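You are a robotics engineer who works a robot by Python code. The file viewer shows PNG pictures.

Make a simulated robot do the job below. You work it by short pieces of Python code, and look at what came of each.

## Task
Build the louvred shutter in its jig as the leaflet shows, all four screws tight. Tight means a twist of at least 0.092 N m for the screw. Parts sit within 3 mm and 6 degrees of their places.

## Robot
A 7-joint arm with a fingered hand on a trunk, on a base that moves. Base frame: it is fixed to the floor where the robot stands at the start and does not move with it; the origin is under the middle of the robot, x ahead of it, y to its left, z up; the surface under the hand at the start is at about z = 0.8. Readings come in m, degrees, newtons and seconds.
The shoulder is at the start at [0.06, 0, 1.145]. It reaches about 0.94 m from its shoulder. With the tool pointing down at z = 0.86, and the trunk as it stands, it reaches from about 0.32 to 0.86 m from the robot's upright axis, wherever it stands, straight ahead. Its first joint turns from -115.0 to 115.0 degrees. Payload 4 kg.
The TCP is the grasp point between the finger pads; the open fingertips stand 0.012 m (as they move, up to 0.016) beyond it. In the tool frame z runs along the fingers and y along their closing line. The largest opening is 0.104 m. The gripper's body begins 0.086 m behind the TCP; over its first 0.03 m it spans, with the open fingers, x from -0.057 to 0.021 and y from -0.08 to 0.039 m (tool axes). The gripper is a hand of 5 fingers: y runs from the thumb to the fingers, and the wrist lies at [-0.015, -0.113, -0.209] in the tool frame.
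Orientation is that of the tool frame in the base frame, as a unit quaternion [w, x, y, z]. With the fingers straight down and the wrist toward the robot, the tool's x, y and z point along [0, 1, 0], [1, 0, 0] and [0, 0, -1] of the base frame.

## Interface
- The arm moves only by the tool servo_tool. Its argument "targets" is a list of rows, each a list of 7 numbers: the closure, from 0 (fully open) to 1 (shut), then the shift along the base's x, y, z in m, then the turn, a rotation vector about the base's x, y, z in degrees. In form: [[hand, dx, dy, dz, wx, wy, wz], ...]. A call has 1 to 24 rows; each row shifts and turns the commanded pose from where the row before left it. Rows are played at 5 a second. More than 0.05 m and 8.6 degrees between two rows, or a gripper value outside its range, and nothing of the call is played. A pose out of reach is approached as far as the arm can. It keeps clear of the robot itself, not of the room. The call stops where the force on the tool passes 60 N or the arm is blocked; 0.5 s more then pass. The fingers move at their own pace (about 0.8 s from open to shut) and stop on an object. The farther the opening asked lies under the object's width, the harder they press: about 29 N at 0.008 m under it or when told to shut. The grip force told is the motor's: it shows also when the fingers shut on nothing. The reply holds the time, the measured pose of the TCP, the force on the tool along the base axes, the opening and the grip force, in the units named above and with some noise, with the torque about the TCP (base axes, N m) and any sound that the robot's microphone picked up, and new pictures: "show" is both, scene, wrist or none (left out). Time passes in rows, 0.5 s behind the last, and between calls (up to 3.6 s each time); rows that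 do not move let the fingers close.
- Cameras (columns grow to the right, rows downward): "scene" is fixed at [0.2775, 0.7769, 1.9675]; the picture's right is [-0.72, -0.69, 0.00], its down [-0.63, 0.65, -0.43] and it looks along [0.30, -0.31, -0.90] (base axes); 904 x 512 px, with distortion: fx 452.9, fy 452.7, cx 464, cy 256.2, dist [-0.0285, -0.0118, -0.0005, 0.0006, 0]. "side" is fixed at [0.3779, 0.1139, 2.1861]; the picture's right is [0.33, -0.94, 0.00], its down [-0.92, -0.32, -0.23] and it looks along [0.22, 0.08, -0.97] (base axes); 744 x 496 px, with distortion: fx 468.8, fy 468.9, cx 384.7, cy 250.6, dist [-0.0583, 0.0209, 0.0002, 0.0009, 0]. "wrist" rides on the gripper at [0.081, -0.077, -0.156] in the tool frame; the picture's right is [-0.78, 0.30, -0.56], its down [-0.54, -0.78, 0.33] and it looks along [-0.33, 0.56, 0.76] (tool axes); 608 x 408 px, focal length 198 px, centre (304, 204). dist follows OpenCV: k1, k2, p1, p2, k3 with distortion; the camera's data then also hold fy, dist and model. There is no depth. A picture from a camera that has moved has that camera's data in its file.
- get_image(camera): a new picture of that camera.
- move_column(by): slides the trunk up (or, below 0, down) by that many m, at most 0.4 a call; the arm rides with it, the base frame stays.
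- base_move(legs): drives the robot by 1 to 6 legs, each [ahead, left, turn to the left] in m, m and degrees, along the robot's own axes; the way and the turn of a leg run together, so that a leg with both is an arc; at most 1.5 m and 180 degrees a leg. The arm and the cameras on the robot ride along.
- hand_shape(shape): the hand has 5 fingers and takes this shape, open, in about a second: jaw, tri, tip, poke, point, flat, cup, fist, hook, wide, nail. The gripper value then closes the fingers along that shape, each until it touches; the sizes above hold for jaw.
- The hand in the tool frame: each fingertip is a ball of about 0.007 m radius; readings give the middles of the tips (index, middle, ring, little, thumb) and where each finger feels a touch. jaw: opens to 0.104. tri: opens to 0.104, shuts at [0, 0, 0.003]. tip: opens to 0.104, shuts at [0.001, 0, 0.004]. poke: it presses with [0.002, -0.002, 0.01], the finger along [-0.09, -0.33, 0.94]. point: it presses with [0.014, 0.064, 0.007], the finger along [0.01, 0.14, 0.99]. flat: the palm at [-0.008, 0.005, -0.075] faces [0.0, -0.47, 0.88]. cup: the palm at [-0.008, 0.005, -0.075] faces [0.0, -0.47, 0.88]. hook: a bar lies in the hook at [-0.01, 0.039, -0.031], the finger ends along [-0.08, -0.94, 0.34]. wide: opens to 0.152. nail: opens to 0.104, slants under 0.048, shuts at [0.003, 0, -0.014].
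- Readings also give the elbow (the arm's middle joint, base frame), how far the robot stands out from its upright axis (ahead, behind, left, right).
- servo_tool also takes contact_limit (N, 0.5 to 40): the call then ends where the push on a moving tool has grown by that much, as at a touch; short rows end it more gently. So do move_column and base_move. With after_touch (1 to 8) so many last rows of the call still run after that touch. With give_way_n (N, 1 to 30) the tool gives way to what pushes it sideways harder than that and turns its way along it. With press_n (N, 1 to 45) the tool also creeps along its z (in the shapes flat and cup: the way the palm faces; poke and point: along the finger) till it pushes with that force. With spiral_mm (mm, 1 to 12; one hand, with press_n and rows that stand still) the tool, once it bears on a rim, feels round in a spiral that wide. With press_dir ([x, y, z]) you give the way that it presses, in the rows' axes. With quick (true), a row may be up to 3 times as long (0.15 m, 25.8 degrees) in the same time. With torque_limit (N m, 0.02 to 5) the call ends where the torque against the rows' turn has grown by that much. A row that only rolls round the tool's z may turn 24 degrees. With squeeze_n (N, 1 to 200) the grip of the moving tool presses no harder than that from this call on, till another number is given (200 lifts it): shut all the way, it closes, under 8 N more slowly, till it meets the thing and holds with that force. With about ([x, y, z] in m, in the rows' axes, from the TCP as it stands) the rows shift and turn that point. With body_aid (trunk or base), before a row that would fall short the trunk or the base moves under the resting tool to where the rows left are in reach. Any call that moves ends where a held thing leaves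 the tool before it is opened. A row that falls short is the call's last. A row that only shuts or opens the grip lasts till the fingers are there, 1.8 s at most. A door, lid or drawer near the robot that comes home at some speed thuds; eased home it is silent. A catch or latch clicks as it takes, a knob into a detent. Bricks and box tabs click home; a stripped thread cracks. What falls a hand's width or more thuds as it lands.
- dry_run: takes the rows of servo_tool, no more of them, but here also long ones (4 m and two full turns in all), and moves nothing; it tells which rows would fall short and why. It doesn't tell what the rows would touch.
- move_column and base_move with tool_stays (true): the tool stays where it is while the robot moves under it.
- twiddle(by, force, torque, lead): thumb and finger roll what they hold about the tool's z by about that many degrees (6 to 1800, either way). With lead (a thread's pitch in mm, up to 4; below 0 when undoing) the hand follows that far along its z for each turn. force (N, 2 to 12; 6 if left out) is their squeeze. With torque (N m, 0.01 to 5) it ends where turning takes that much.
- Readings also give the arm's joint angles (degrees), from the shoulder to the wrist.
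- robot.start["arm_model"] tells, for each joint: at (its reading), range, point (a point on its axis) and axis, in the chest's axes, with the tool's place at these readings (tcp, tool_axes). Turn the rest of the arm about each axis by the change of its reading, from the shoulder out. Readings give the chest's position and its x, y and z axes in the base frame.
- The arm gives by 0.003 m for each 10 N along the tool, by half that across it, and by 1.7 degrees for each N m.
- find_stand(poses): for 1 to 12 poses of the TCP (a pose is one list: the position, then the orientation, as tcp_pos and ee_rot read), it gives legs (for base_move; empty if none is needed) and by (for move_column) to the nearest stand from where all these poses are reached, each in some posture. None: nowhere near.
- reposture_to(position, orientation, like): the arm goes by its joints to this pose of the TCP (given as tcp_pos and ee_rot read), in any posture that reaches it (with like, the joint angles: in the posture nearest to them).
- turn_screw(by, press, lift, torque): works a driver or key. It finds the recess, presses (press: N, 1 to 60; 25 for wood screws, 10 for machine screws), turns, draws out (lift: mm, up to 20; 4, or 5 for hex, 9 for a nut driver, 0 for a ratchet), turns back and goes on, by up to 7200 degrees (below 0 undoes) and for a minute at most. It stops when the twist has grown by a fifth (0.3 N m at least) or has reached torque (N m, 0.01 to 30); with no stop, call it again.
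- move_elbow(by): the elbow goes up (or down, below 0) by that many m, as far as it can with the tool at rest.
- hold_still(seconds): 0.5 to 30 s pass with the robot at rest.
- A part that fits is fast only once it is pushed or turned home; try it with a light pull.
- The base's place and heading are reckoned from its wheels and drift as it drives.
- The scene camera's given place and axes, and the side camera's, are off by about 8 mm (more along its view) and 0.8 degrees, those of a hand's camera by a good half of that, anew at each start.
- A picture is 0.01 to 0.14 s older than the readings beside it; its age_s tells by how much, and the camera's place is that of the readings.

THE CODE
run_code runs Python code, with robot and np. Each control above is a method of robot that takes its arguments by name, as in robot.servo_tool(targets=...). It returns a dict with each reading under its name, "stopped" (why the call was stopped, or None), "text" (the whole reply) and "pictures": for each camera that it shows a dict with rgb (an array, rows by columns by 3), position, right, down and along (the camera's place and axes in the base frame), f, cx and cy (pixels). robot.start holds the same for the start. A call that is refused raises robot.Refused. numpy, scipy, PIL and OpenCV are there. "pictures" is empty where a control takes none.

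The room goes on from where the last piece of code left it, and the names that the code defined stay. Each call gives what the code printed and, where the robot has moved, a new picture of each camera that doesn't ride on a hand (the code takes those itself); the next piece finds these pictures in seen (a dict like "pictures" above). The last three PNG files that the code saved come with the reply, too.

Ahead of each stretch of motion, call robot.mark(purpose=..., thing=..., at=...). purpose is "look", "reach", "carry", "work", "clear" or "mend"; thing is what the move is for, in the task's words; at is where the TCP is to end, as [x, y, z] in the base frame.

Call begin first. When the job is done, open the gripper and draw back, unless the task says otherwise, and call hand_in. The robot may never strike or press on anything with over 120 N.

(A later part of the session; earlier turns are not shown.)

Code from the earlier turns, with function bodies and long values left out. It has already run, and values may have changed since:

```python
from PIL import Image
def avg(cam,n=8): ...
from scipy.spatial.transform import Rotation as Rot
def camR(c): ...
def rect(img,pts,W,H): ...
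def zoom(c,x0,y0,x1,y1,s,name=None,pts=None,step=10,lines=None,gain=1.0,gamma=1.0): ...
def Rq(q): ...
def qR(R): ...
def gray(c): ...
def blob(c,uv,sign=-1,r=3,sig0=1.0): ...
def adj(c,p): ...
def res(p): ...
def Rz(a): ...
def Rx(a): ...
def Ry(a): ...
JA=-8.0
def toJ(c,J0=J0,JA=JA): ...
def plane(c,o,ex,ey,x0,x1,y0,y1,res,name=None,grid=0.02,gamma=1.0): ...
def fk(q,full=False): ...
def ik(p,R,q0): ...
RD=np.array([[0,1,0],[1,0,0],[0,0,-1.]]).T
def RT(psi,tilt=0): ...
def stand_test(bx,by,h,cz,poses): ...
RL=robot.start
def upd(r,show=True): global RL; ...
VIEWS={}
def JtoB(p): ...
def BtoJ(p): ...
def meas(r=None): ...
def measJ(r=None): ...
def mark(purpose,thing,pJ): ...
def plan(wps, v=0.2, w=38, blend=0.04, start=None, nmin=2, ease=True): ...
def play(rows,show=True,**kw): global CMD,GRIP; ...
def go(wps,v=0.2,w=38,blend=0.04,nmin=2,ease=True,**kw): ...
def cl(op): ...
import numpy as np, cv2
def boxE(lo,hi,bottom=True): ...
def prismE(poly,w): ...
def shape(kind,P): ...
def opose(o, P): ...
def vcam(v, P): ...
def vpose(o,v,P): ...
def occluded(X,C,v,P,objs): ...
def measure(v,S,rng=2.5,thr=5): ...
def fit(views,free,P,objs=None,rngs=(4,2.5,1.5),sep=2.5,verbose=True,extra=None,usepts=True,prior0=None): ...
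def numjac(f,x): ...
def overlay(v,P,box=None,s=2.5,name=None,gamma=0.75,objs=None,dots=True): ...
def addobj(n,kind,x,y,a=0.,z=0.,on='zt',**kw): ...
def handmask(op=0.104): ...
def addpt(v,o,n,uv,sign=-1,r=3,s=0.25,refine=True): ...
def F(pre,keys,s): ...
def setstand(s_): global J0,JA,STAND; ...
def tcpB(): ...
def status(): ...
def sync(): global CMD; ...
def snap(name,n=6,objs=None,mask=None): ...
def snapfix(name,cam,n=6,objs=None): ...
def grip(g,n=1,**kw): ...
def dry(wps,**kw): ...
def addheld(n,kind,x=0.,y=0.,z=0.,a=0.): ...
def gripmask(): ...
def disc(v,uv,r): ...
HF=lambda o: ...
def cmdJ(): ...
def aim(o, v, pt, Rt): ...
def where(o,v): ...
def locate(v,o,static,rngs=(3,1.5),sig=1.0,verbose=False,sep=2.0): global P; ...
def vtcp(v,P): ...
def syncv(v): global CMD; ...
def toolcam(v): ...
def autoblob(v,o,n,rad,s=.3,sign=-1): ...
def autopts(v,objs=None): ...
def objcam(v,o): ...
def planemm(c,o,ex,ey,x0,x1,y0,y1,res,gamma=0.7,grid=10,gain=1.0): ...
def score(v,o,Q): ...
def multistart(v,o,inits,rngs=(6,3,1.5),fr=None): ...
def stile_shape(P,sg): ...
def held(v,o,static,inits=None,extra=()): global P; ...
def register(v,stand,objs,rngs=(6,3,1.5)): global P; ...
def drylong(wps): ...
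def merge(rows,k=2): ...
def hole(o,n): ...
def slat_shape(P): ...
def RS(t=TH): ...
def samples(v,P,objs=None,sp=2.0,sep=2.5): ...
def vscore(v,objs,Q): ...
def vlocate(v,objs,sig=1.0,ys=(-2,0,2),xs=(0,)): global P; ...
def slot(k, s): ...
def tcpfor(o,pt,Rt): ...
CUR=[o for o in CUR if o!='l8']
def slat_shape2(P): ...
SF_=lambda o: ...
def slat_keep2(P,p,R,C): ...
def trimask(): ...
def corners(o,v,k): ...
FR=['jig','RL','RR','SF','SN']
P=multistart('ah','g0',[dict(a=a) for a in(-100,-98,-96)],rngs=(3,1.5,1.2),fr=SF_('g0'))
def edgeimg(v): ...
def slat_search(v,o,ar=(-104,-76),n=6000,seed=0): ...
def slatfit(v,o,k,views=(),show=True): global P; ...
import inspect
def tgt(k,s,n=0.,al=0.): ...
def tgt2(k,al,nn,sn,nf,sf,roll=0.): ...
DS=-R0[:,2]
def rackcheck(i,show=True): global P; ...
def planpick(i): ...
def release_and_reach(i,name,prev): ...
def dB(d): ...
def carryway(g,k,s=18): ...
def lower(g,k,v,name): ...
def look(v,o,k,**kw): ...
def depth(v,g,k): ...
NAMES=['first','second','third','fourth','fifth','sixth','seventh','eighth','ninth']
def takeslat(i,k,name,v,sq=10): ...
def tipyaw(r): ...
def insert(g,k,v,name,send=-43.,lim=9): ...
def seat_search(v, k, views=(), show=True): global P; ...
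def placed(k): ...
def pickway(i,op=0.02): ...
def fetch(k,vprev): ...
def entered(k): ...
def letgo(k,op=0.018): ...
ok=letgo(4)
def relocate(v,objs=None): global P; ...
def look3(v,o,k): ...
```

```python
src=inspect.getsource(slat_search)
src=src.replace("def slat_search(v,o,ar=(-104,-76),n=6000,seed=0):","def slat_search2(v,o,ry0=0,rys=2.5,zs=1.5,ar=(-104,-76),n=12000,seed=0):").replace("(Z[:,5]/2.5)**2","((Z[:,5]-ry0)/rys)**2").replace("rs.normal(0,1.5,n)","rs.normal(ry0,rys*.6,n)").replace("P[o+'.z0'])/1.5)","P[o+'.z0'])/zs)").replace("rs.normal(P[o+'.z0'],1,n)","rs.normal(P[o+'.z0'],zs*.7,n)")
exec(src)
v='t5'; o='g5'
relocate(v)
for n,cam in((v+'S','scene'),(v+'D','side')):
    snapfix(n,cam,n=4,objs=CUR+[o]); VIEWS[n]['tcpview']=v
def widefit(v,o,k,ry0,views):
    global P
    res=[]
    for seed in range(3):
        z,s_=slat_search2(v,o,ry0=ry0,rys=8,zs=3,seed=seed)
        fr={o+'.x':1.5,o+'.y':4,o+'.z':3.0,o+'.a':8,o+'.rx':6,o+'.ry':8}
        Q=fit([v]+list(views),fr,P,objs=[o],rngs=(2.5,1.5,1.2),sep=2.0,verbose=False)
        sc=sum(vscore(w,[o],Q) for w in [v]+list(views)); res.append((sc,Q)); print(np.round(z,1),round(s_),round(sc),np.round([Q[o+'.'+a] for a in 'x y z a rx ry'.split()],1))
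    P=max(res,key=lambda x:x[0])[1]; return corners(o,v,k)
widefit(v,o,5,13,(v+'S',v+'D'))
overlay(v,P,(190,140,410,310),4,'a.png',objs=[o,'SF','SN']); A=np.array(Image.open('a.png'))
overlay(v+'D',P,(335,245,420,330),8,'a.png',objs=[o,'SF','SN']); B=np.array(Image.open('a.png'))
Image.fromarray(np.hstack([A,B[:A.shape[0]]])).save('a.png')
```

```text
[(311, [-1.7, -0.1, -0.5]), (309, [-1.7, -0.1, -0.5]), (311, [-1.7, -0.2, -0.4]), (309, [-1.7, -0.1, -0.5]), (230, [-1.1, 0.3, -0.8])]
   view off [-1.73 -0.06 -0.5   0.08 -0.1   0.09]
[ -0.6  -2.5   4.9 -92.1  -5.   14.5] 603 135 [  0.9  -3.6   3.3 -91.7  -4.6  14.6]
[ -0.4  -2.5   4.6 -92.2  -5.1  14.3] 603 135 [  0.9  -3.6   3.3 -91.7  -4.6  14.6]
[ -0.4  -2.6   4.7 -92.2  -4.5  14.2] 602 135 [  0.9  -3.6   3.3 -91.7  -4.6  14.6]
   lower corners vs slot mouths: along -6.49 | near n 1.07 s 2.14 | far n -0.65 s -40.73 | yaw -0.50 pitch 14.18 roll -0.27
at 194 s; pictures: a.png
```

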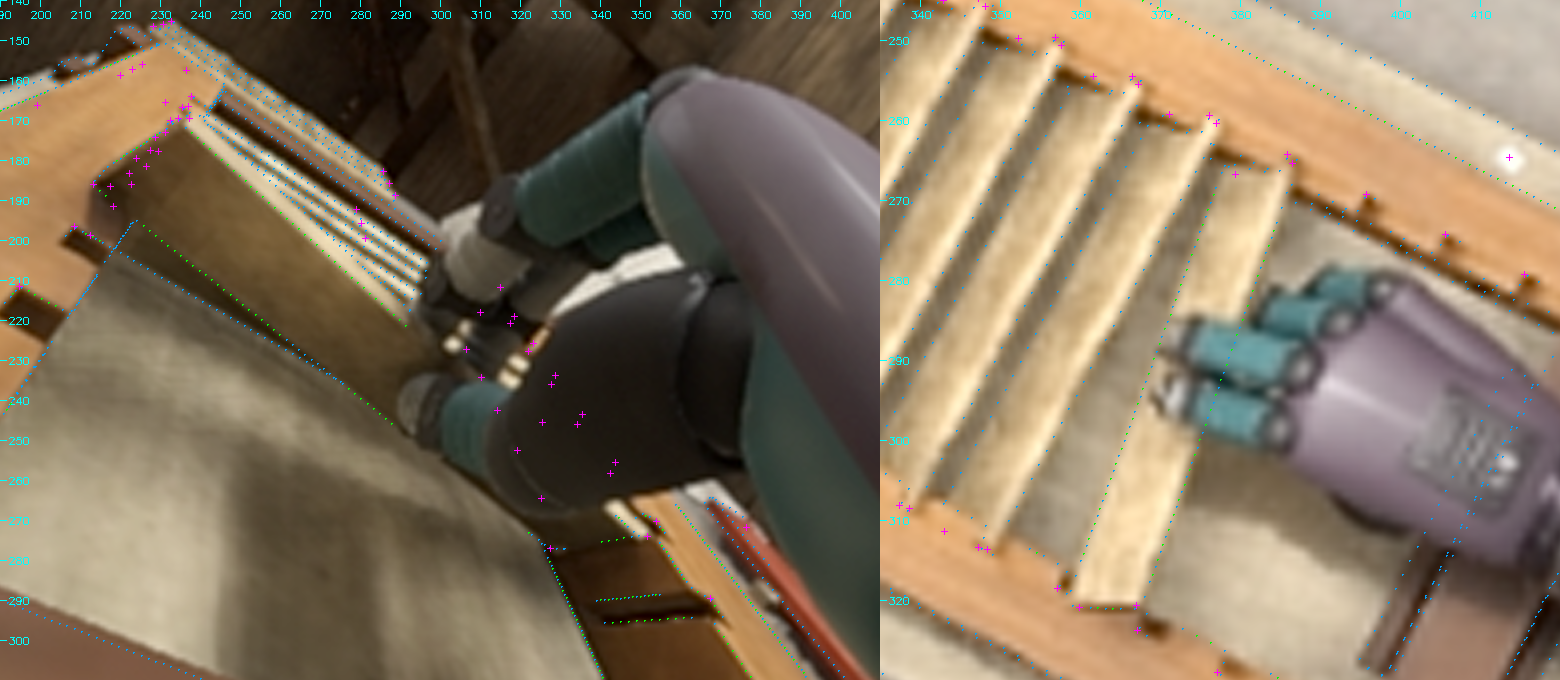

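```python
syncv('t5')
w0=aim('g5','t5',*tgt2(5,-3.2,0.3,4.5,-0.3,-24)); w1=aim('g5','t5',*tgt2(5,0.3,-1.2,5,-0.3,-8))
print(Rot.from_matrix(w1[1]@RD.T).as_euler('zyx',degrees=True),w1[0])
dry([(*w0,None),(*w1,None)],v=0.02,w=10)
mark('mend','sixth slat',w1[0])
rows=[[1.0,0,0,0,0,0,0]]+plan([(*w0,None),(*w1,None)],v=0.02,w=10,blend=0.003)
r=play(rows,squeeze_n=16,contact_limit=8); print(r['fingertips'])
def lookw(v,o,k,ry0):
    snap(v,objs=CUR+[o],mask=trimask()); relocate(v)
    for n,cam in((v+'S','scene'),(v+'D','side')):
        snapfix(n,cam,n=4,objs=CUR+[o]); VIEWS[n]['tcpview']=v
    out=widefit(v,o,k,ry0,(v+'S',v+'D'))
    overlay(v,P,(170,130,410,310),4,'a.png',objs=[o,'SF','SN']); A=np.array(Image.open('a.png'))
    overlay(v+'D',P,(335,245,425,335),8,'a.png',objs=[o,'SF','SN']); B=np.array(Image.open('a.png'))
    Image.fromarray(np.hstack([A,B[:A.shape[0]]])).save('a.png'); return out
lookw('v5','g5',5,15)
```

```text
seen-cmd [0.86 0.08 0.41] [ 0.24 -0.18 -0.21]
[ 91.56594401 -10.38831416  46.12907011] [ 0.00016773 -0.06666178  0.86751026]
7 every row is in reach
fingertips at the last pose, as now bent (base frame): [[0.548, 0.216, 0.869], [0.564, 0.212, 0.871], [0.561, 0.152, 0.914], [0.572, 0.145, 0.917], [0.555, 0.202, 0.859]]
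t 196.5 stop None p [0.5559, 0.2063, 0.8683] F [-1.4, 1.2, 0.6] T [0.01, 0.04, 0.0] op 0.0002 gf 16.4 q [75.5, 106.7, 74.9, 76.0, -15.7, 76.6, -115.2]
   {'touch': [[0.0098, 0.0035, 0.0043], [-0.0082, 0.0021, 0.0038], None, None, [0.0015, -0.0029, 0.0033]], "joints allow a turn about the tool's z of": [150.0, -90.0]}
   J [  1.7 -67.8 868.2] rot(z,y,x) [ 91.44 -10.18  46.18] true-cmd [ 1.6 -1.1  0.7] [0.08 0.24 0.06]
[[0.0099, 0.0076, 0.004], [-0.0081, 0.0065, 0.0046], [-0.0252, -0.0041, -0.0665], [-0.0369, -0.0069, -0.07], [0.0014, -0.008, 0.0029]]
    [(390, [-0.9, -0.2, -1.4]), (371, [-1.0, 1.1, -1.1]), (391, [-1.0, -0.3, -1.3]), (371, [-1.0, 1.1, -1.1]), (371, [-1.0, 1.1, -1.1])]
   view off [-0.96 -0.29 -1.3   0.07  0.06  0.24]
[  0.7  -1.9   3.  -91.5  -4.2  13. ] 620 144 [  1.4  -3.2   2.3 -91.5  -4.7  13.1]
[  0.7  -1.9   3.  -91.5  -4.2  12.9] 620 143 [  1.4  -3.1   2.3 -91.5  -4.7  13.1]
[  0.7  -2.    3.  -91.5  -4.3  13.1] 620 143 [  1.4  -3.1   2.3 -91.5  -4.7  13.1]
   lower corners vs slot mouths: along 0.67 | near n -1.73 s 2.58 | far n -0.51 s -7.15 | yaw 0.40 pitch 3.18 roll 0.06
at 196 s; pictures: scene, side, a.png
```

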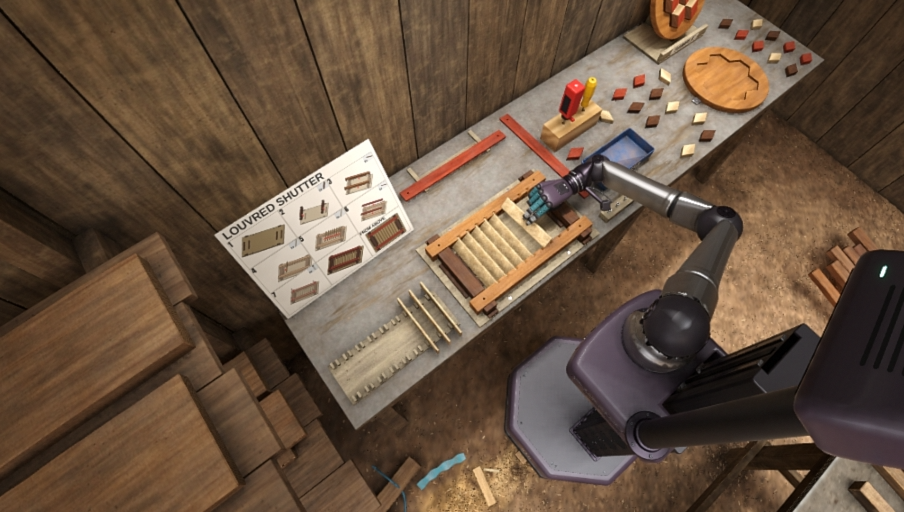

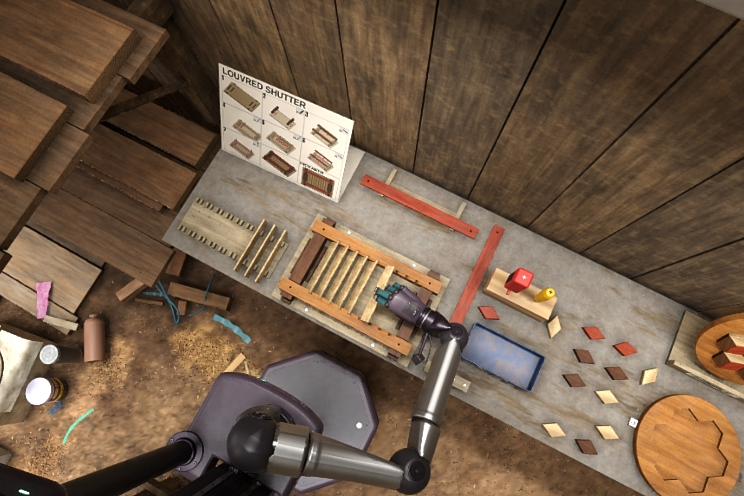

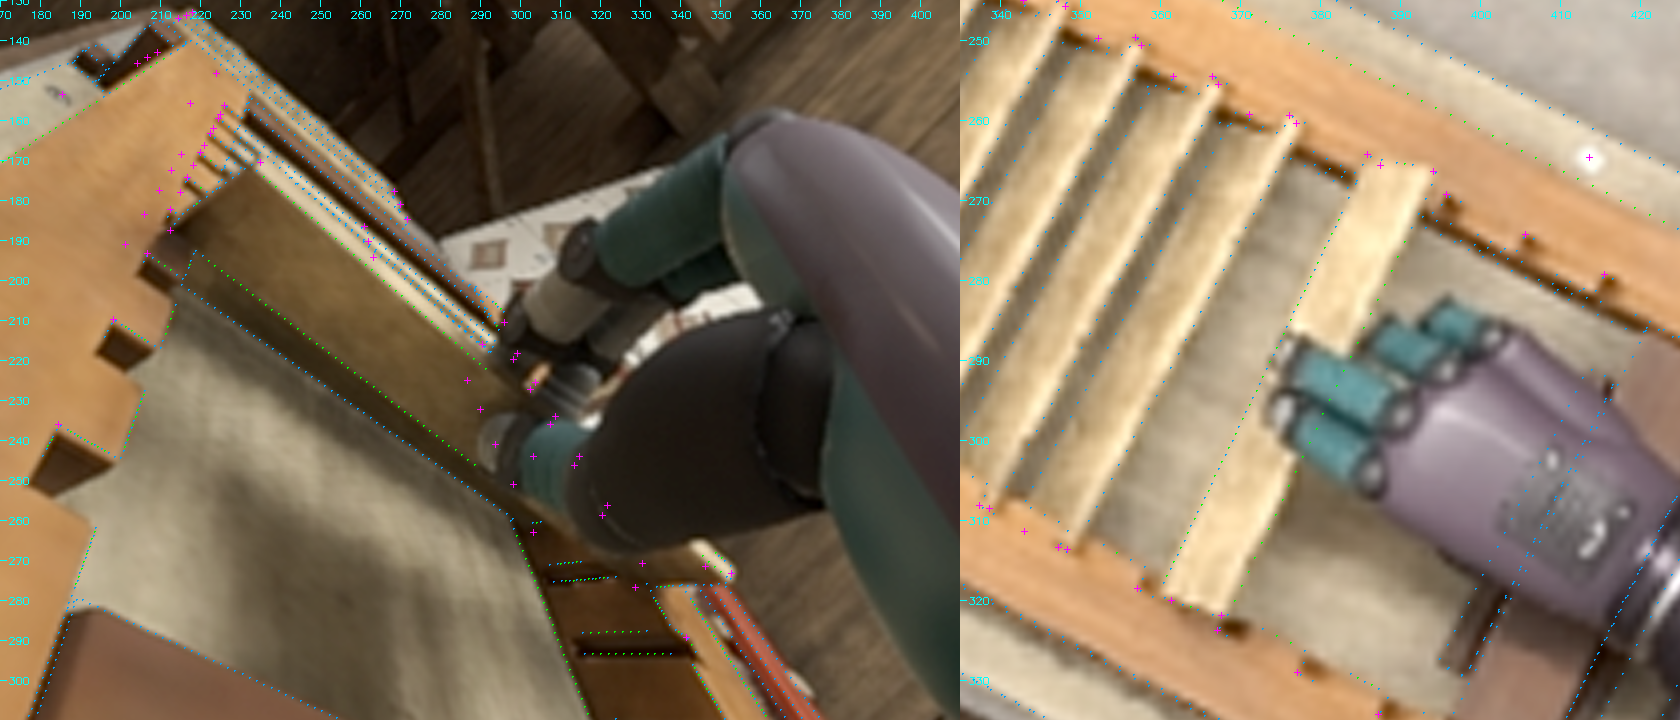

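```python
vs=['v5','t5','q5','q4','t4']
fr={}
for v in vs: fr.update({**F('v'+v,'x y z',1.0),**F('v'+v,'rx ry rz',.08)})
pri={k:0 for k in fr}
for o in('SN','SF','RR','RL'): fr.update({o+'.x':.5,o+'.y':1.0,o+'.a':.2,o+'.z':.3})
print({k:round(P[k],2) for k in fr if k[0]!='v'})
for dy in(0,-1.2):
    Q=dict(P); Q['SN.y']+=dy
    Q=fit(vs+['v5S','v5D'],fr,Q,objs=FR,rngs=(2.5,1.5,1.2),sep=2.0,prior0={**pri,**{k:P[k] for k in fr if k[0]!='v'}},verbose=False)
    print({k:round(Q[k],2) for k in fr if k[0]!='v'}); print([np.round([Q['v'+v+'.'+k] for k in 'xyz'],1).tolist() for v in vs],[round(vscore(v,FR,Q)) for v in vs],[round(vscore(v,FR,P)) for v in vs])
overlay('v5',Q,(60,130,420,408),3.2,'a.png',objs=['SF','SN','RR','jig'])
```

```text
{'SN.x': -97.96, 'SN.y': 0.18, 'SN.a': 0.07, 'SN.z': 0.55, 'SF.x': 98.23, 'SF.y': -0.02, 'SF.a': 0.07, 'SF.z': 0.28, 'RR.x': 0.23, 'RR.y': -175.98, 'RR.a': 90.28, 'RR.z': 0.0, 'RL.x': -0.18, 'RL.y': 175.25, 'RL.a': 90.0, 'RL.z': 0.0}
{'SN.x': -98.0, 'SN.y': 0.58, 'SN.a': 0.03, 'SN.z': 0.57, 'SF.x': 98.28, 'SF.y': -0.66, 'SF.a': 0.07, 'SF.z': 0.55, 'RR.x': -0.11, 'RR.y': -175.44, 'RR.a': 89.79, 'RR.z': 0.43, 'RL.x': 0.37, 'RL.y': 175.59, 'RL.a': 89.95, 'RL.z': 0.04}
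[[-1.3, 1.0, -0.9], [-1.7, -0.3, -0.1], [-1.2, -0.6, -0.7], [-1.3, 0.6, -1.6], [-1.7, 0.5, -1.3]] [511, 404, 510, 560, 668] [391, 312, 418, 471, 579]
{'SN.x': -97.99, 'SN.y': 0.58, 'SN.a': 0.03, 'SN.z': 0.57, 'SF.x': 98.28, 'SF.y': -0.67, 'SF.a': 0.07, 'SF.z': 0.55, 'RR.x': -0.11, 'RR.y': -175.45, 'RR.a': 89.79, 'RR.z': 0.43, 'RL.x': 0.37, 'RL.y': 175.59, 'RL.a': 89.95, 'RL.z': 0.04}
[[-1.3, 1.0, -0.9], [-1.7, -0.3, -0.1], [-1.2, -0.6, -0.7], [-1.3, 0.6, -1.5], [-1.7, 0.5, -1.3]] [512, 404, 510, 560, 668] [391, 312, 418, 471, 579]
at 196 s; pictures: a.png
```

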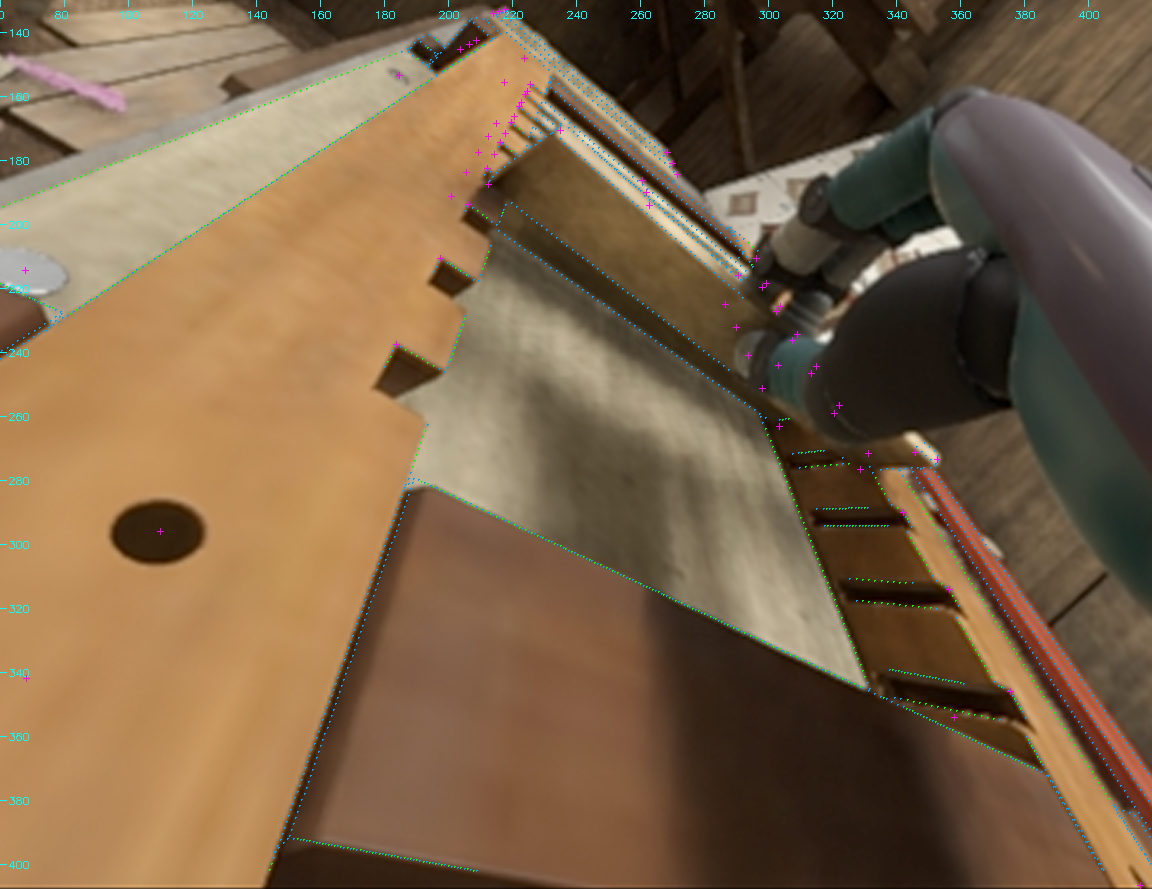

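```python
P=Q
for k in range(5): placed(k)
widefit('v5','g5',5,13,('v5S','v5D'))
syncv('v5')
W=[tgt2(5,0.9,-1.0,-1,-0.3,-7.5),tgt2(5,0.6,-0.4,-7,-0.2,-8.5)]
W=[(*aim('g5','v5',*w),None) for w in W]
mark('mend','sixth slat',W[-1][0])
r=go(W,v=0.008,w=4,blend=0.001,ease=False,contact_limit=6)
lookw('w5','g5',5,13)
```

```text
[  0.9  -1.9   2.6 -91.6  -4.4  12.8] 620 144 [  1.   -3.1   3.1 -91.3  -4.5  13.3]
[  0.6  -1.9   3.2 -91.4  -4.5  13. ] 620 143 [  1.   -3.1   3.1 -91.3  -4.4  13.3]
[  0.6  -1.9   3.  -91.5  -4.4  13.1] 620 143 [  1.   -3.1   3.1 -91.3  -4.4  13.3]
   lower corners vs slot mouths: along 0.53 | near n -1.66 s 3.05 | far n 0.36 s -7.67 | yaw 0.65 pitch 3.51 roll 0.17
   seen-cmd [-0.04  0.07 -0.3 ] [0.09 0.33 0.14]
t 197.9 stop None p [0.553, 0.2099, 0.8634] F [-0.1, -0.7, 0.9] T [0.04, 0.03, 0.01] op 0.0002 gf 16.0 q [77.8, 108.5, 75.4, 78.8, -17.9, 73.2, -116.0]
   {'touch': [[0.0095, 0.004, 0.0039], [-0.0078, 0.0023, 0.0042], None, None, [0.0007, -0.003, 0.0028]], "joints allow a turn about the tool's z of": [150.0, -90.0]}
   J [  0.4 -62.3 865.6] rot(z,y,x) [ 91.07 -13.03  45.51] true-cmd [1.9 0.3 2.2] [-0.41  0.06  0.06]
    [(427, [-1.6, -1.0, -2.4]), (383, [-1.7, -0.4, -2.2]), (452, [-1.7, -1.2, -2.6]), (361, [-2.3, 0.2, -2.2]), (142, [-0.2, -0.3, -0.2])]
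   view off [-1.66 -1.17 -2.65  0.19  0.    0.21]
[  0.6  -2.4   3.5 -91.3  -3.8  14. ] 614 141 [  1.   -3.    3.  -91.4  -3.7  13. ]
[  0.4  -2.3   3.9 -91.3  -3.7  14. ] 614 141 [  1.   -3.    3.  -91.4  -3.7  13. ]
[  0.4  -2.4   3.7 -91.3  -3.8  13.9] 615 141 [  1.   -3.    3.  -91.4  -3.7  13. ]
   lower corners vs slot mouths: along 0.18 | near n -0.28 s -6.99 | far n 0.03 s -8.30 | yaw 0.10 pitch 0.43 roll 0.58
at 198 s; pictures: scene, side, a.png
```

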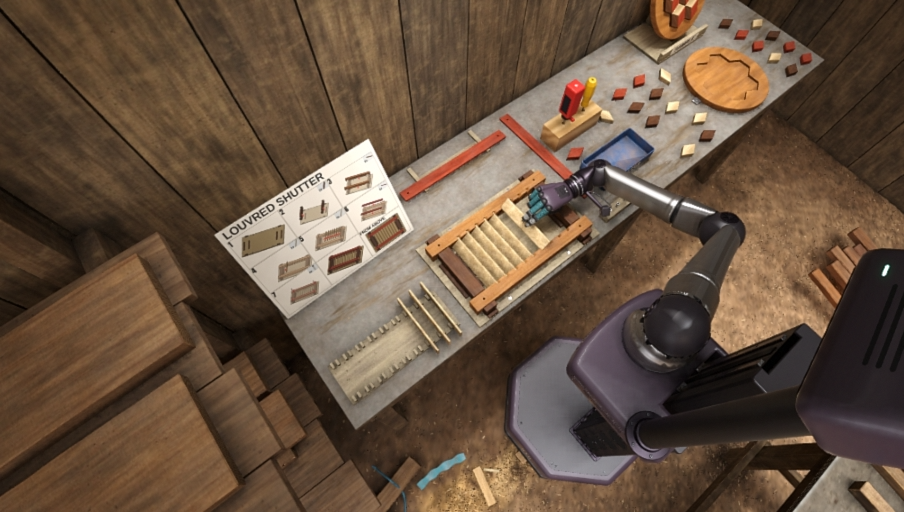

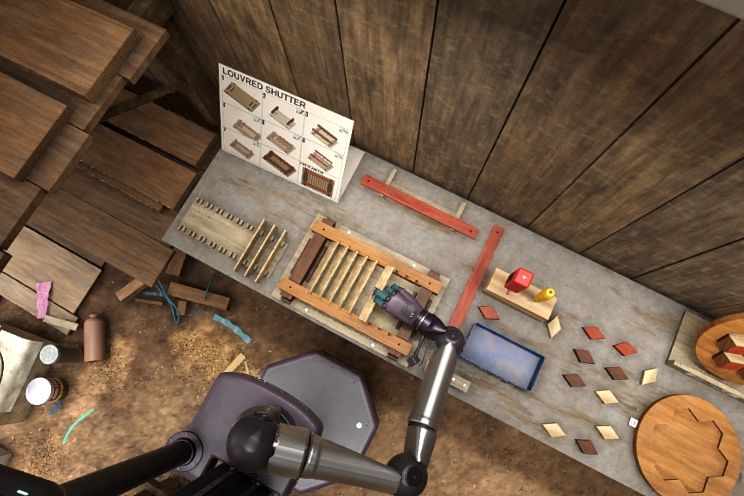

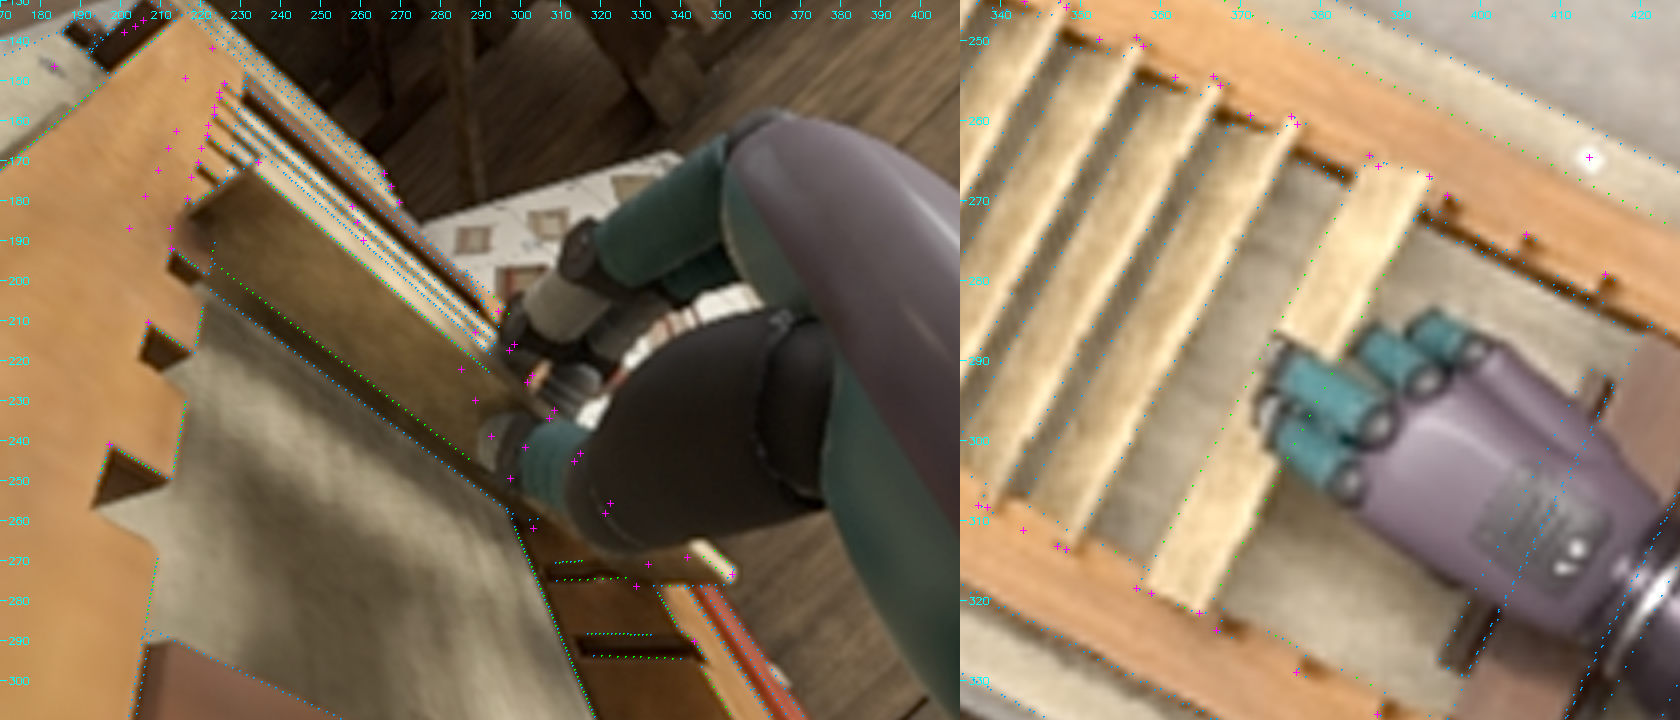

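```python
print(vcam('w5',P)['position'])
pc,Rc=cmdJ()
mark('carry','sixth slat',pc+DS*0.012)
r=go([(pc+DS*0.012,Rc,None)],v=0.02,ease=False,contact_limit=7)
def letgo(k,op=0.018):
    mark('clear',NAMES[k]+' slat',cmdJ()[0]); grip(cl(op),show=False)
    v='u%d'%k; n='s%d'%k; placed(k); snap(v,objs=CUR,mask=trimask()); relocate(v)
    sc=[]
    for s in(-42,-40.6,-39,-37,-34,-30,-25,-20):
        Q=dict(P); p,R=slot(k,s); Q[n+'.y']=p[1]; Q[n+'.z']=p[2]-P['zt']; sc.append((round(vscore(v,[n],Q)),s))
    print('   seat scores',sc)
    overlay(v,P,(170,130,410,310),4,'b.png',objs=[n,'SF','SN'])
    return max(sc)[1]<-38 and max(sc)[0]>40
ok=letgo(5); print(ok)
def fetch(k,vprev,sq=14):
    i=8-k; name=NAMES[k]+' slat'
    if vprev: syncv(vprev)
    mark('reach',name,pickway(i)[-1][0])
    r=play(planpick(i)); assert not r['stopped']
    placed(k-1)
    v='p%d'%k; snap(v,objs=CUR,mask=trimask()); vlocate(v,['l%d'%j for j in range(max(0,i-3),i+1)]+(['jig','RL','SF','SN'] if i<3 else []))
    pt=vtcp(v,P)[0]; print('   tcp',np.round(pt,1),'slat y',P['l%d.y'%i])
    assert abs(pt[1]-P['l%d.y'%i])<4.5 and abs(pt[2]-836.5)<2.5
    g=takeslat(i,k,name,v,sq=sq)
    P[g+'.a']=tipyaw(RL); P[g+'.rx']=-3.5; print('   yaw from tips',P[g+'.a'])
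    W=carryway(g,k,s=17); mark('carry',name,W[-1][0])
    r=go(W,v=0.2,blend=0.03); print(r['fingertips']); assert not r['stopped']
    return look3('q%d'%k,g,k)
if ok: fetch(6,'u5')
```

```text
[-110.93808123 -218.53716997  896.9825699 ]
t 199.4 stop None p [0.5546, 0.2173, 0.8562] F [-0.3, 0.0, 1.9] T [0.01, 0.01, 0.0] op 0.0002 gf 15.3 q [77.4, 109.3, 74.7, 79.0, -18.4, 72.2, -116.6]
   {'touch': [[0.0098, 0.0024, 0.0039], [-0.0084, 0.0036, 0.0043], None, None, [0.0015, -0.0028, 0.0034]], "joints allow a turn about the tool's z of": [360.0, -90.0]}
   J [  0.7 -53.8 855.9] rot(z,y,x) [ 91.05 -13.1   45.53] true-cmd [2.2 0.8 1.5] [-0.39  0.03 -0.  ]
    [(315, [-1.4, -0.5, -2.0]), (293, [-1.3, 0.1, -2.2]), (301, [-0.8, -0.7, -1.7]), (400, [-2.1, -1.0, -1.0]), (169, [0.5, 1.2, -2.1])]
   view off [-2.1  -0.96 -1.   -0.08  0.07  0.1 ]
   seat scores [(20, -42), (84, -40.6), (45, -39), (2, -37), (38, -34), (3, -30), (1, -25), (18, -20)]
True
   seen-cmd [-0.07 -0.21 -0.25] [-0.48  0.09  0.08]
t 205.3 stop None p [0.5655, 0.6265, 0.8372] F [0.5, 0.7, -0.4] T [-0.02, -0.03, -0.01] op 0.0188 gf 0.0 q [3.5, 67.9, 47.8, 93.9, -26.2, 17.1, -51.2]
   {"joints allow a turn about the tool's z of": [240.0, -150.0]}
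   J [-40.4 350.3 838.5] rot(z,y,x) [90.05 -0.33  0.25] true-cmd [ 2.5 -1.   2.5] [ 0.25 -0.33  0.05]
   view off [-1.53  3.02 -0.66  0.03  0.02  0.06] 312
   tcp [-42.  353.5 837.9] slat y 351.64
t 206.4 stop None p [0.5652, 0.6239, 0.8373] F [0.3, -0.2, 0.3] T [0.01, -0.05, -0.01] op 0.0005 gf 14.1 q [3.6, 67.8, 47.8, 94.1, -26.3, 17.0, -51.2]
   {'mean force': [0.04, 0.16, 0.5], 'touch': [[0.0087, 0.0025, 0.0039], [-0.0086, 0.0032, 0.0034], None, None, [-0.0005, -0.003, 0.0051]], "joints allow a turn about the tool's z of": [240.0, -150.0]}
   J [-41.5 349.7 836.6] rot(z,y,x) [90.01 -0.39  0.13] true-cmd [ 1.4 -0.6  0.6] [ 0.13 -0.39  0.01]
[[0.0089, 0.0082, 0.0047], [-0.0086, 0.0086, 0.005], [-0.0251, -0.0066, -0.0566], [-0.0356, -0.0081, -0.0617], [-0.0006, -0.009, 0.0034]]
   in hand [-0.7   0.87  3.08]
   yaw from tips -88.72696997994329
t 210.7 stop None p [0.5488, 0.1615, 0.8851] F [-0.5, -0.2, -0.2] T [0.01, -0.03, 0.01] op 0.0 gf 14.2 q [72.3, 103.4, 75.8, 66.6, -14.2, 87.5, -109.0]
   {'touch': [[0.0094, 0.0038, 0.0046], [-0.0075, 0.0025, 0.0032], None, None, [0.0002, -0.0018, 0.0039]], "joints allow a turn about the tool's z of": [310.0, -80.0]}
   J [   2.4 -112.3  884.3] rot(z,y,x) [88.62 -3.01 45.38] true-cmd [ 2.2 -1.1  1.5] [ 0.36 -0.09 -0.06]
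[[0.0089, 0.0082, 0.0047], [-0.0083, 0.0091, 0.004], [-0.0265, -0.0049, -0.0653], [-0.0377, -0.0053, -0.0699], [-0.0001, -0.0068, 0.0032]]
    [(561, [-2.0, 0.5, -1.1]), (557, [-2.0, 0.6, -1.2]), (547, [-1.9, 0.2, -0.8]), (561, [-2.0, 0.4, -0.9]), (460, [-0.5, 1.0, -1.8])]
   view off [-1.98  0.35 -0.9   0.05  0.06  0.06]
{'q6': (89, 0.18)}
g6.x=1.16(0.49)  g6.y=-0.03(0.36)  g6.z=4.07(0.85)  g6.a=-89.97(0.33)  g6.rx=-4.60(0.58)  g6.ry=2.32(0.67)
   lower corners vs slot mouths: along 0.40 | near n 1.44 s 18.68 | far n -1.86 s 19.41 | yaw -1.08 pitch -0.23 roll -0.64
{'q6': (86, 0.16), 'q6S': (35, 0.23), 'q6D': (52, 0.34)}
g6.x=1.60(0.23)  g6.y=0.28(0.27)  g6.z=3.38(0.33)  g6.a=-90.48(0.20)  g6.rx=-4.57(0.63)  g6.ry=1.33(0.34)
   lower corners vs slot mouths: along 0.72 | near n 2.82 s 16.57 | far n -2.24 s 20.19 | yaw -1.67 pitch -1.17 roll -0.62
at 211 s; pictures: scene, side, b.png, a.png
```

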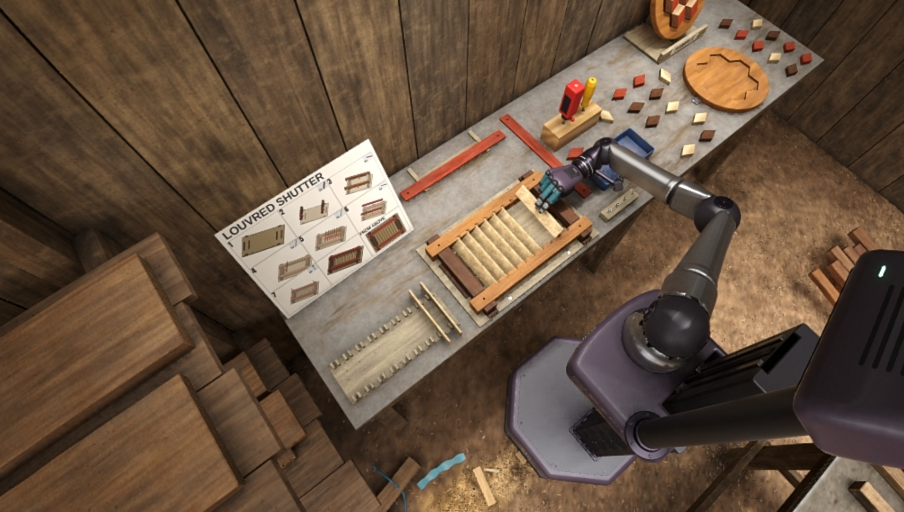

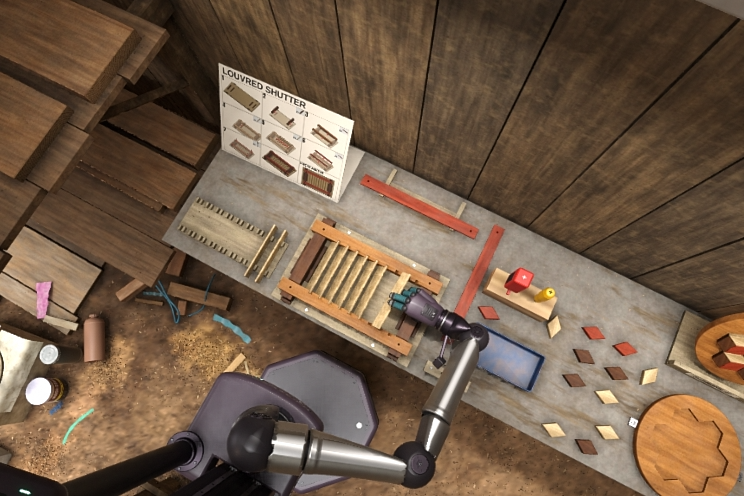

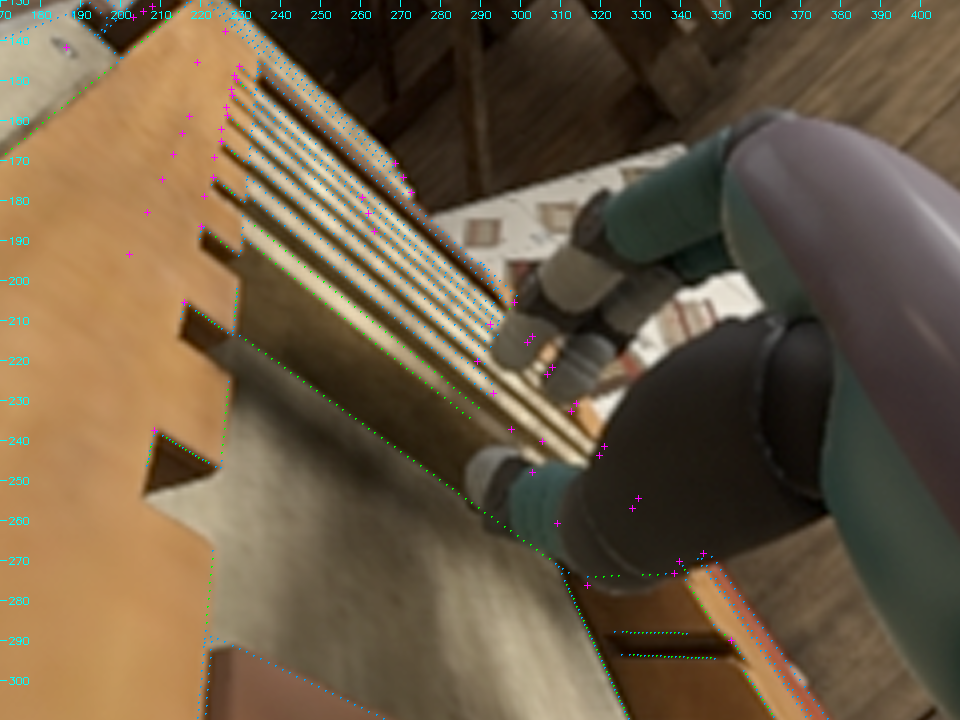

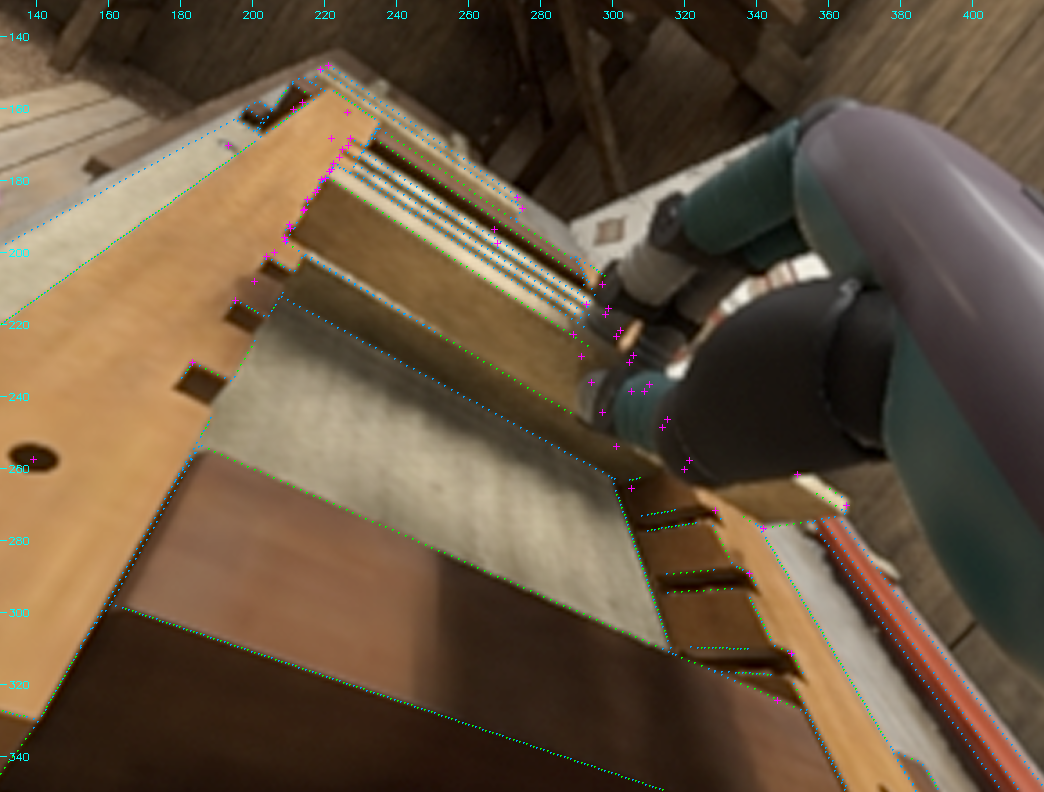

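```python
def lower(k,v):
    g='g%d'%k; syncv(v)
    w=aim(g,v,*tgt2(k,1.3,-1.3,4,-1.3,11))
    mark('carry',NAMES[k]+' slat',w[0])
    r=go([(*w,None)],v=0.035,w=15); print(r['fingertips'])
    return look3('r%d'%k,g,k)
lower(6,'q6')
```

```text
seen-cmd [ 0.01 -0.66  0.66] [ 0.41 -0.03  0.  ]
t 211.9 stop None p [0.5507, 0.1686, 0.8752] F [-0.1, -0.6, -0.7] T [-0.03, -0.02, 0.0] op 0.0 gf 14.6 q [71.8, 104.9, 75.8, 66.1, -14.6, 87.4, -111.5]
   {'touch': [[0.0088, 0.0036, 0.0036], [-0.008, 0.0031, 0.0041], None, None, [-0.0001, -0.0018, 0.0045]], "joints allow a turn about the tool's z of": [310.0, -80.0]}
   J [   2.9 -105.2  874.6] rot(z,y,x) [90.33 -3.92 46.21] true-cmd [2.6 0.8 0.6] [ 0.14  0.03 -0.04]
[[0.0089, 0.0082, 0.0047], [-0.0083, 0.0091, 0.004], [-0.0265, -0.0049, -0.0653], [-0.0377, -0.0053, -0.0699], [-0.0001, -0.0068, 0.0032]]
    [(546, [-1.9, 0.5, -1.1]), (546, [-1.9, 0.4, -1.0]), (523, [-1.9, 0.2, -0.9]), (547, [-1.9, 0.5, -1.1]), (456, [-0.1, 1.1, -2.0])]
   view off [-1.91  0.46 -1.1   0.03  0.04  0.04]
{'r6': (99, 0.09)}
g6.x=1.09(0.47)  g6.y=0.05(0.31)  g6.z=4.12(0.83)  g6.a=-90.15(0.33)  g6.rx=-3.43(0.46)  g6.ry=1.71(0.65)
   lower corners vs slot mouths: along 1.77 | near n -0.84 s 4.08 | far n 0.09 s 9.86 | yaw 0.35 pitch -1.88 roll 1.29
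{'r6': (99, 0.08), 'r6S': (36, 0.34), 'r6D': (53, 0.3)}
g6.x=1.41(0.23)  g6.y=0.24(0.23)  g6.z=3.61(0.33)  g6.a=-90.38(0.18)  g6.rx=-3.65(0.42)  g6.ry=1.26(0.32)
   lower corners vs slot mouths: along 1.89 | near n -0.21 s 2.94 | far n -0.08 s 10.03 | yaw 0.09 pitch -2.32 roll 1.08
at 212 s; pictures: scene, side, a.png
```

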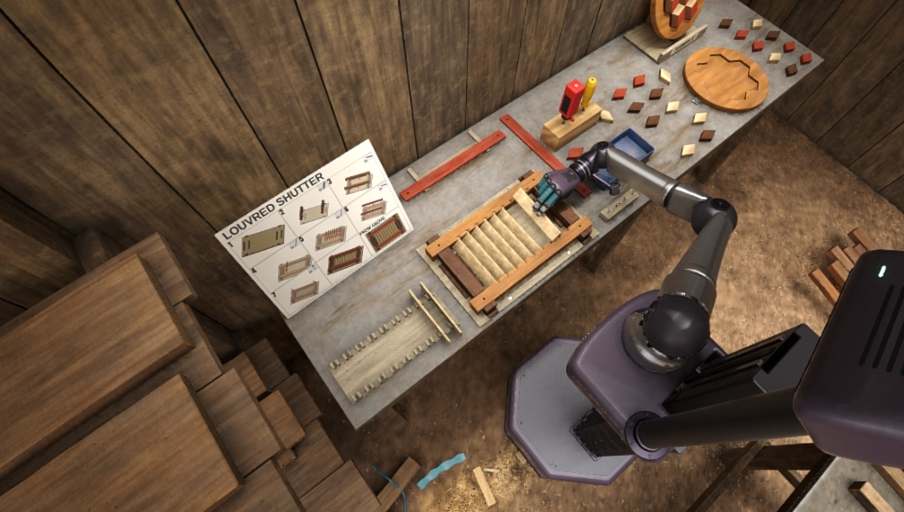

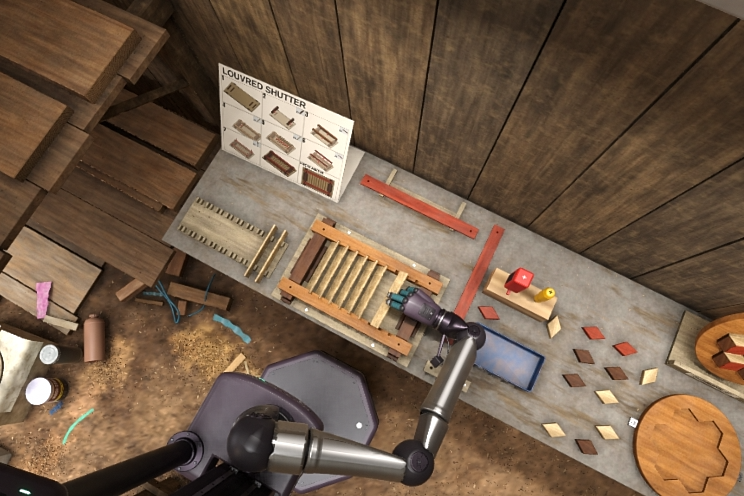

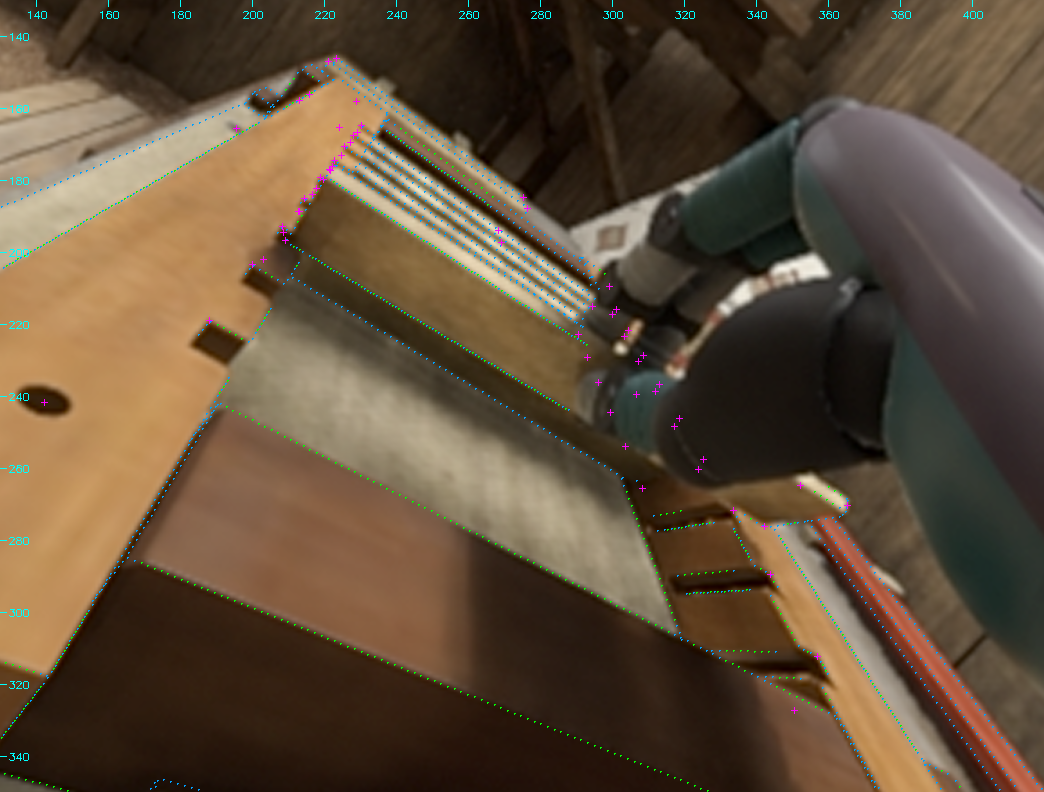

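```python
def insert2(k,v,send=-14,lim=7):
    g='g%d'%k; syncv(v)
    W=[tgt2(k,1.4,-1.6,1.5,-1.5,9.5),tgt2(k,1.2,-1.2,-5,-1.5,4),tgt2(k,-2.2,-0.8,-6.5,-1.6,2.5),tgt2(k,-2.0,-0.5,-9.5,-0.9,-6),tgt2(k,-0.6,-0.3,send,-0.3,send)]
    W=[(*aim(g,v,*w),None) for w in W]
    mark('carry',NAMES[k]+' slat',W[-1][0])
    st=lambda w:(JtoB(w[0]),Rz(JA)@w[1])
    rows=plan(W[:1],v=0.016,w=8,ease=False,nmin=1)
    rows+=plan(W[1:],v=0.013,w=7,blend=0.001,ease=False,start=st(W[0]))
    print('   rows',len(rows))
    return play(rows,contact_limit=lim)
def entered(k):
    v='t%d'%k; g='g%d'%k
    snap(v,objs=CUR+[g],mask=trimask()); relocate(v); corners(g,v,k)
    a=overlay(v,P,(190,140,410,310),4,'a.png',objs=[g,'SF','SN'])
    b=zoom(avg('side',3),340,240,440,345,680/105)
    A=np.array(Image.open('a.png')); Image.fromarray(np.hstack([A,b[:A.shape[0]]])).save('a.png')
insert2(6,'r6',send=-15); entered(6); rackcheck(1,False)
```

```text
seen-cmd [ 0.55  1.34 -0.48] [ 0.16  0.07 -0.  ]
   rows 10
t 214.4 stop None p [0.5527, 0.1824, 0.8589] F [4.1, -1.1, 1.6] T [0.02, 0.03, 0.0] op 0.0 gf 14.0 q [70.4, 105.3, 74.3, 66.4, -15.4, 86.1, -111.4]
   {'touch': [[0.0093, 0.0047, 0.0037], [-0.0083, 0.0043, 0.0041], None, None, [-0.0002, -0.0019, 0.0026]], "joints allow a turn about the tool's z of": [310.0, -80.0]}
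   J [  1.3 -91.4 859.2] rot(z,y,x) [90.05 -2.07 45.04] true-cmd [ 1.6 -1.3  1.5] [-0.12 -0.35 -0.4 ]
    [(436, [-0.6, 0.5, -0.9]), (435, [-0.5, 0.4, -0.9]), (420, [-0.5, 0.3, -0.9]), (434, [-1.3, 0.7, -1.4]), (435, [-0.6, 0.5, -0.9])]
   view off [-0.58  0.47 -0.92 -0.   -0.05 -0.06]
   lower corners vs slot mouths: along 0.99 | near n -0.54 s -14.86 | far n -0.78 s -13.03 | yaw -0.08 pitch -0.60 roll -0.12
   rack l1 [-42.9  314.57   0.  ] -> [-43.22 314.89  -0.15]
at 214 s; pictures: scene, side, a.png
```

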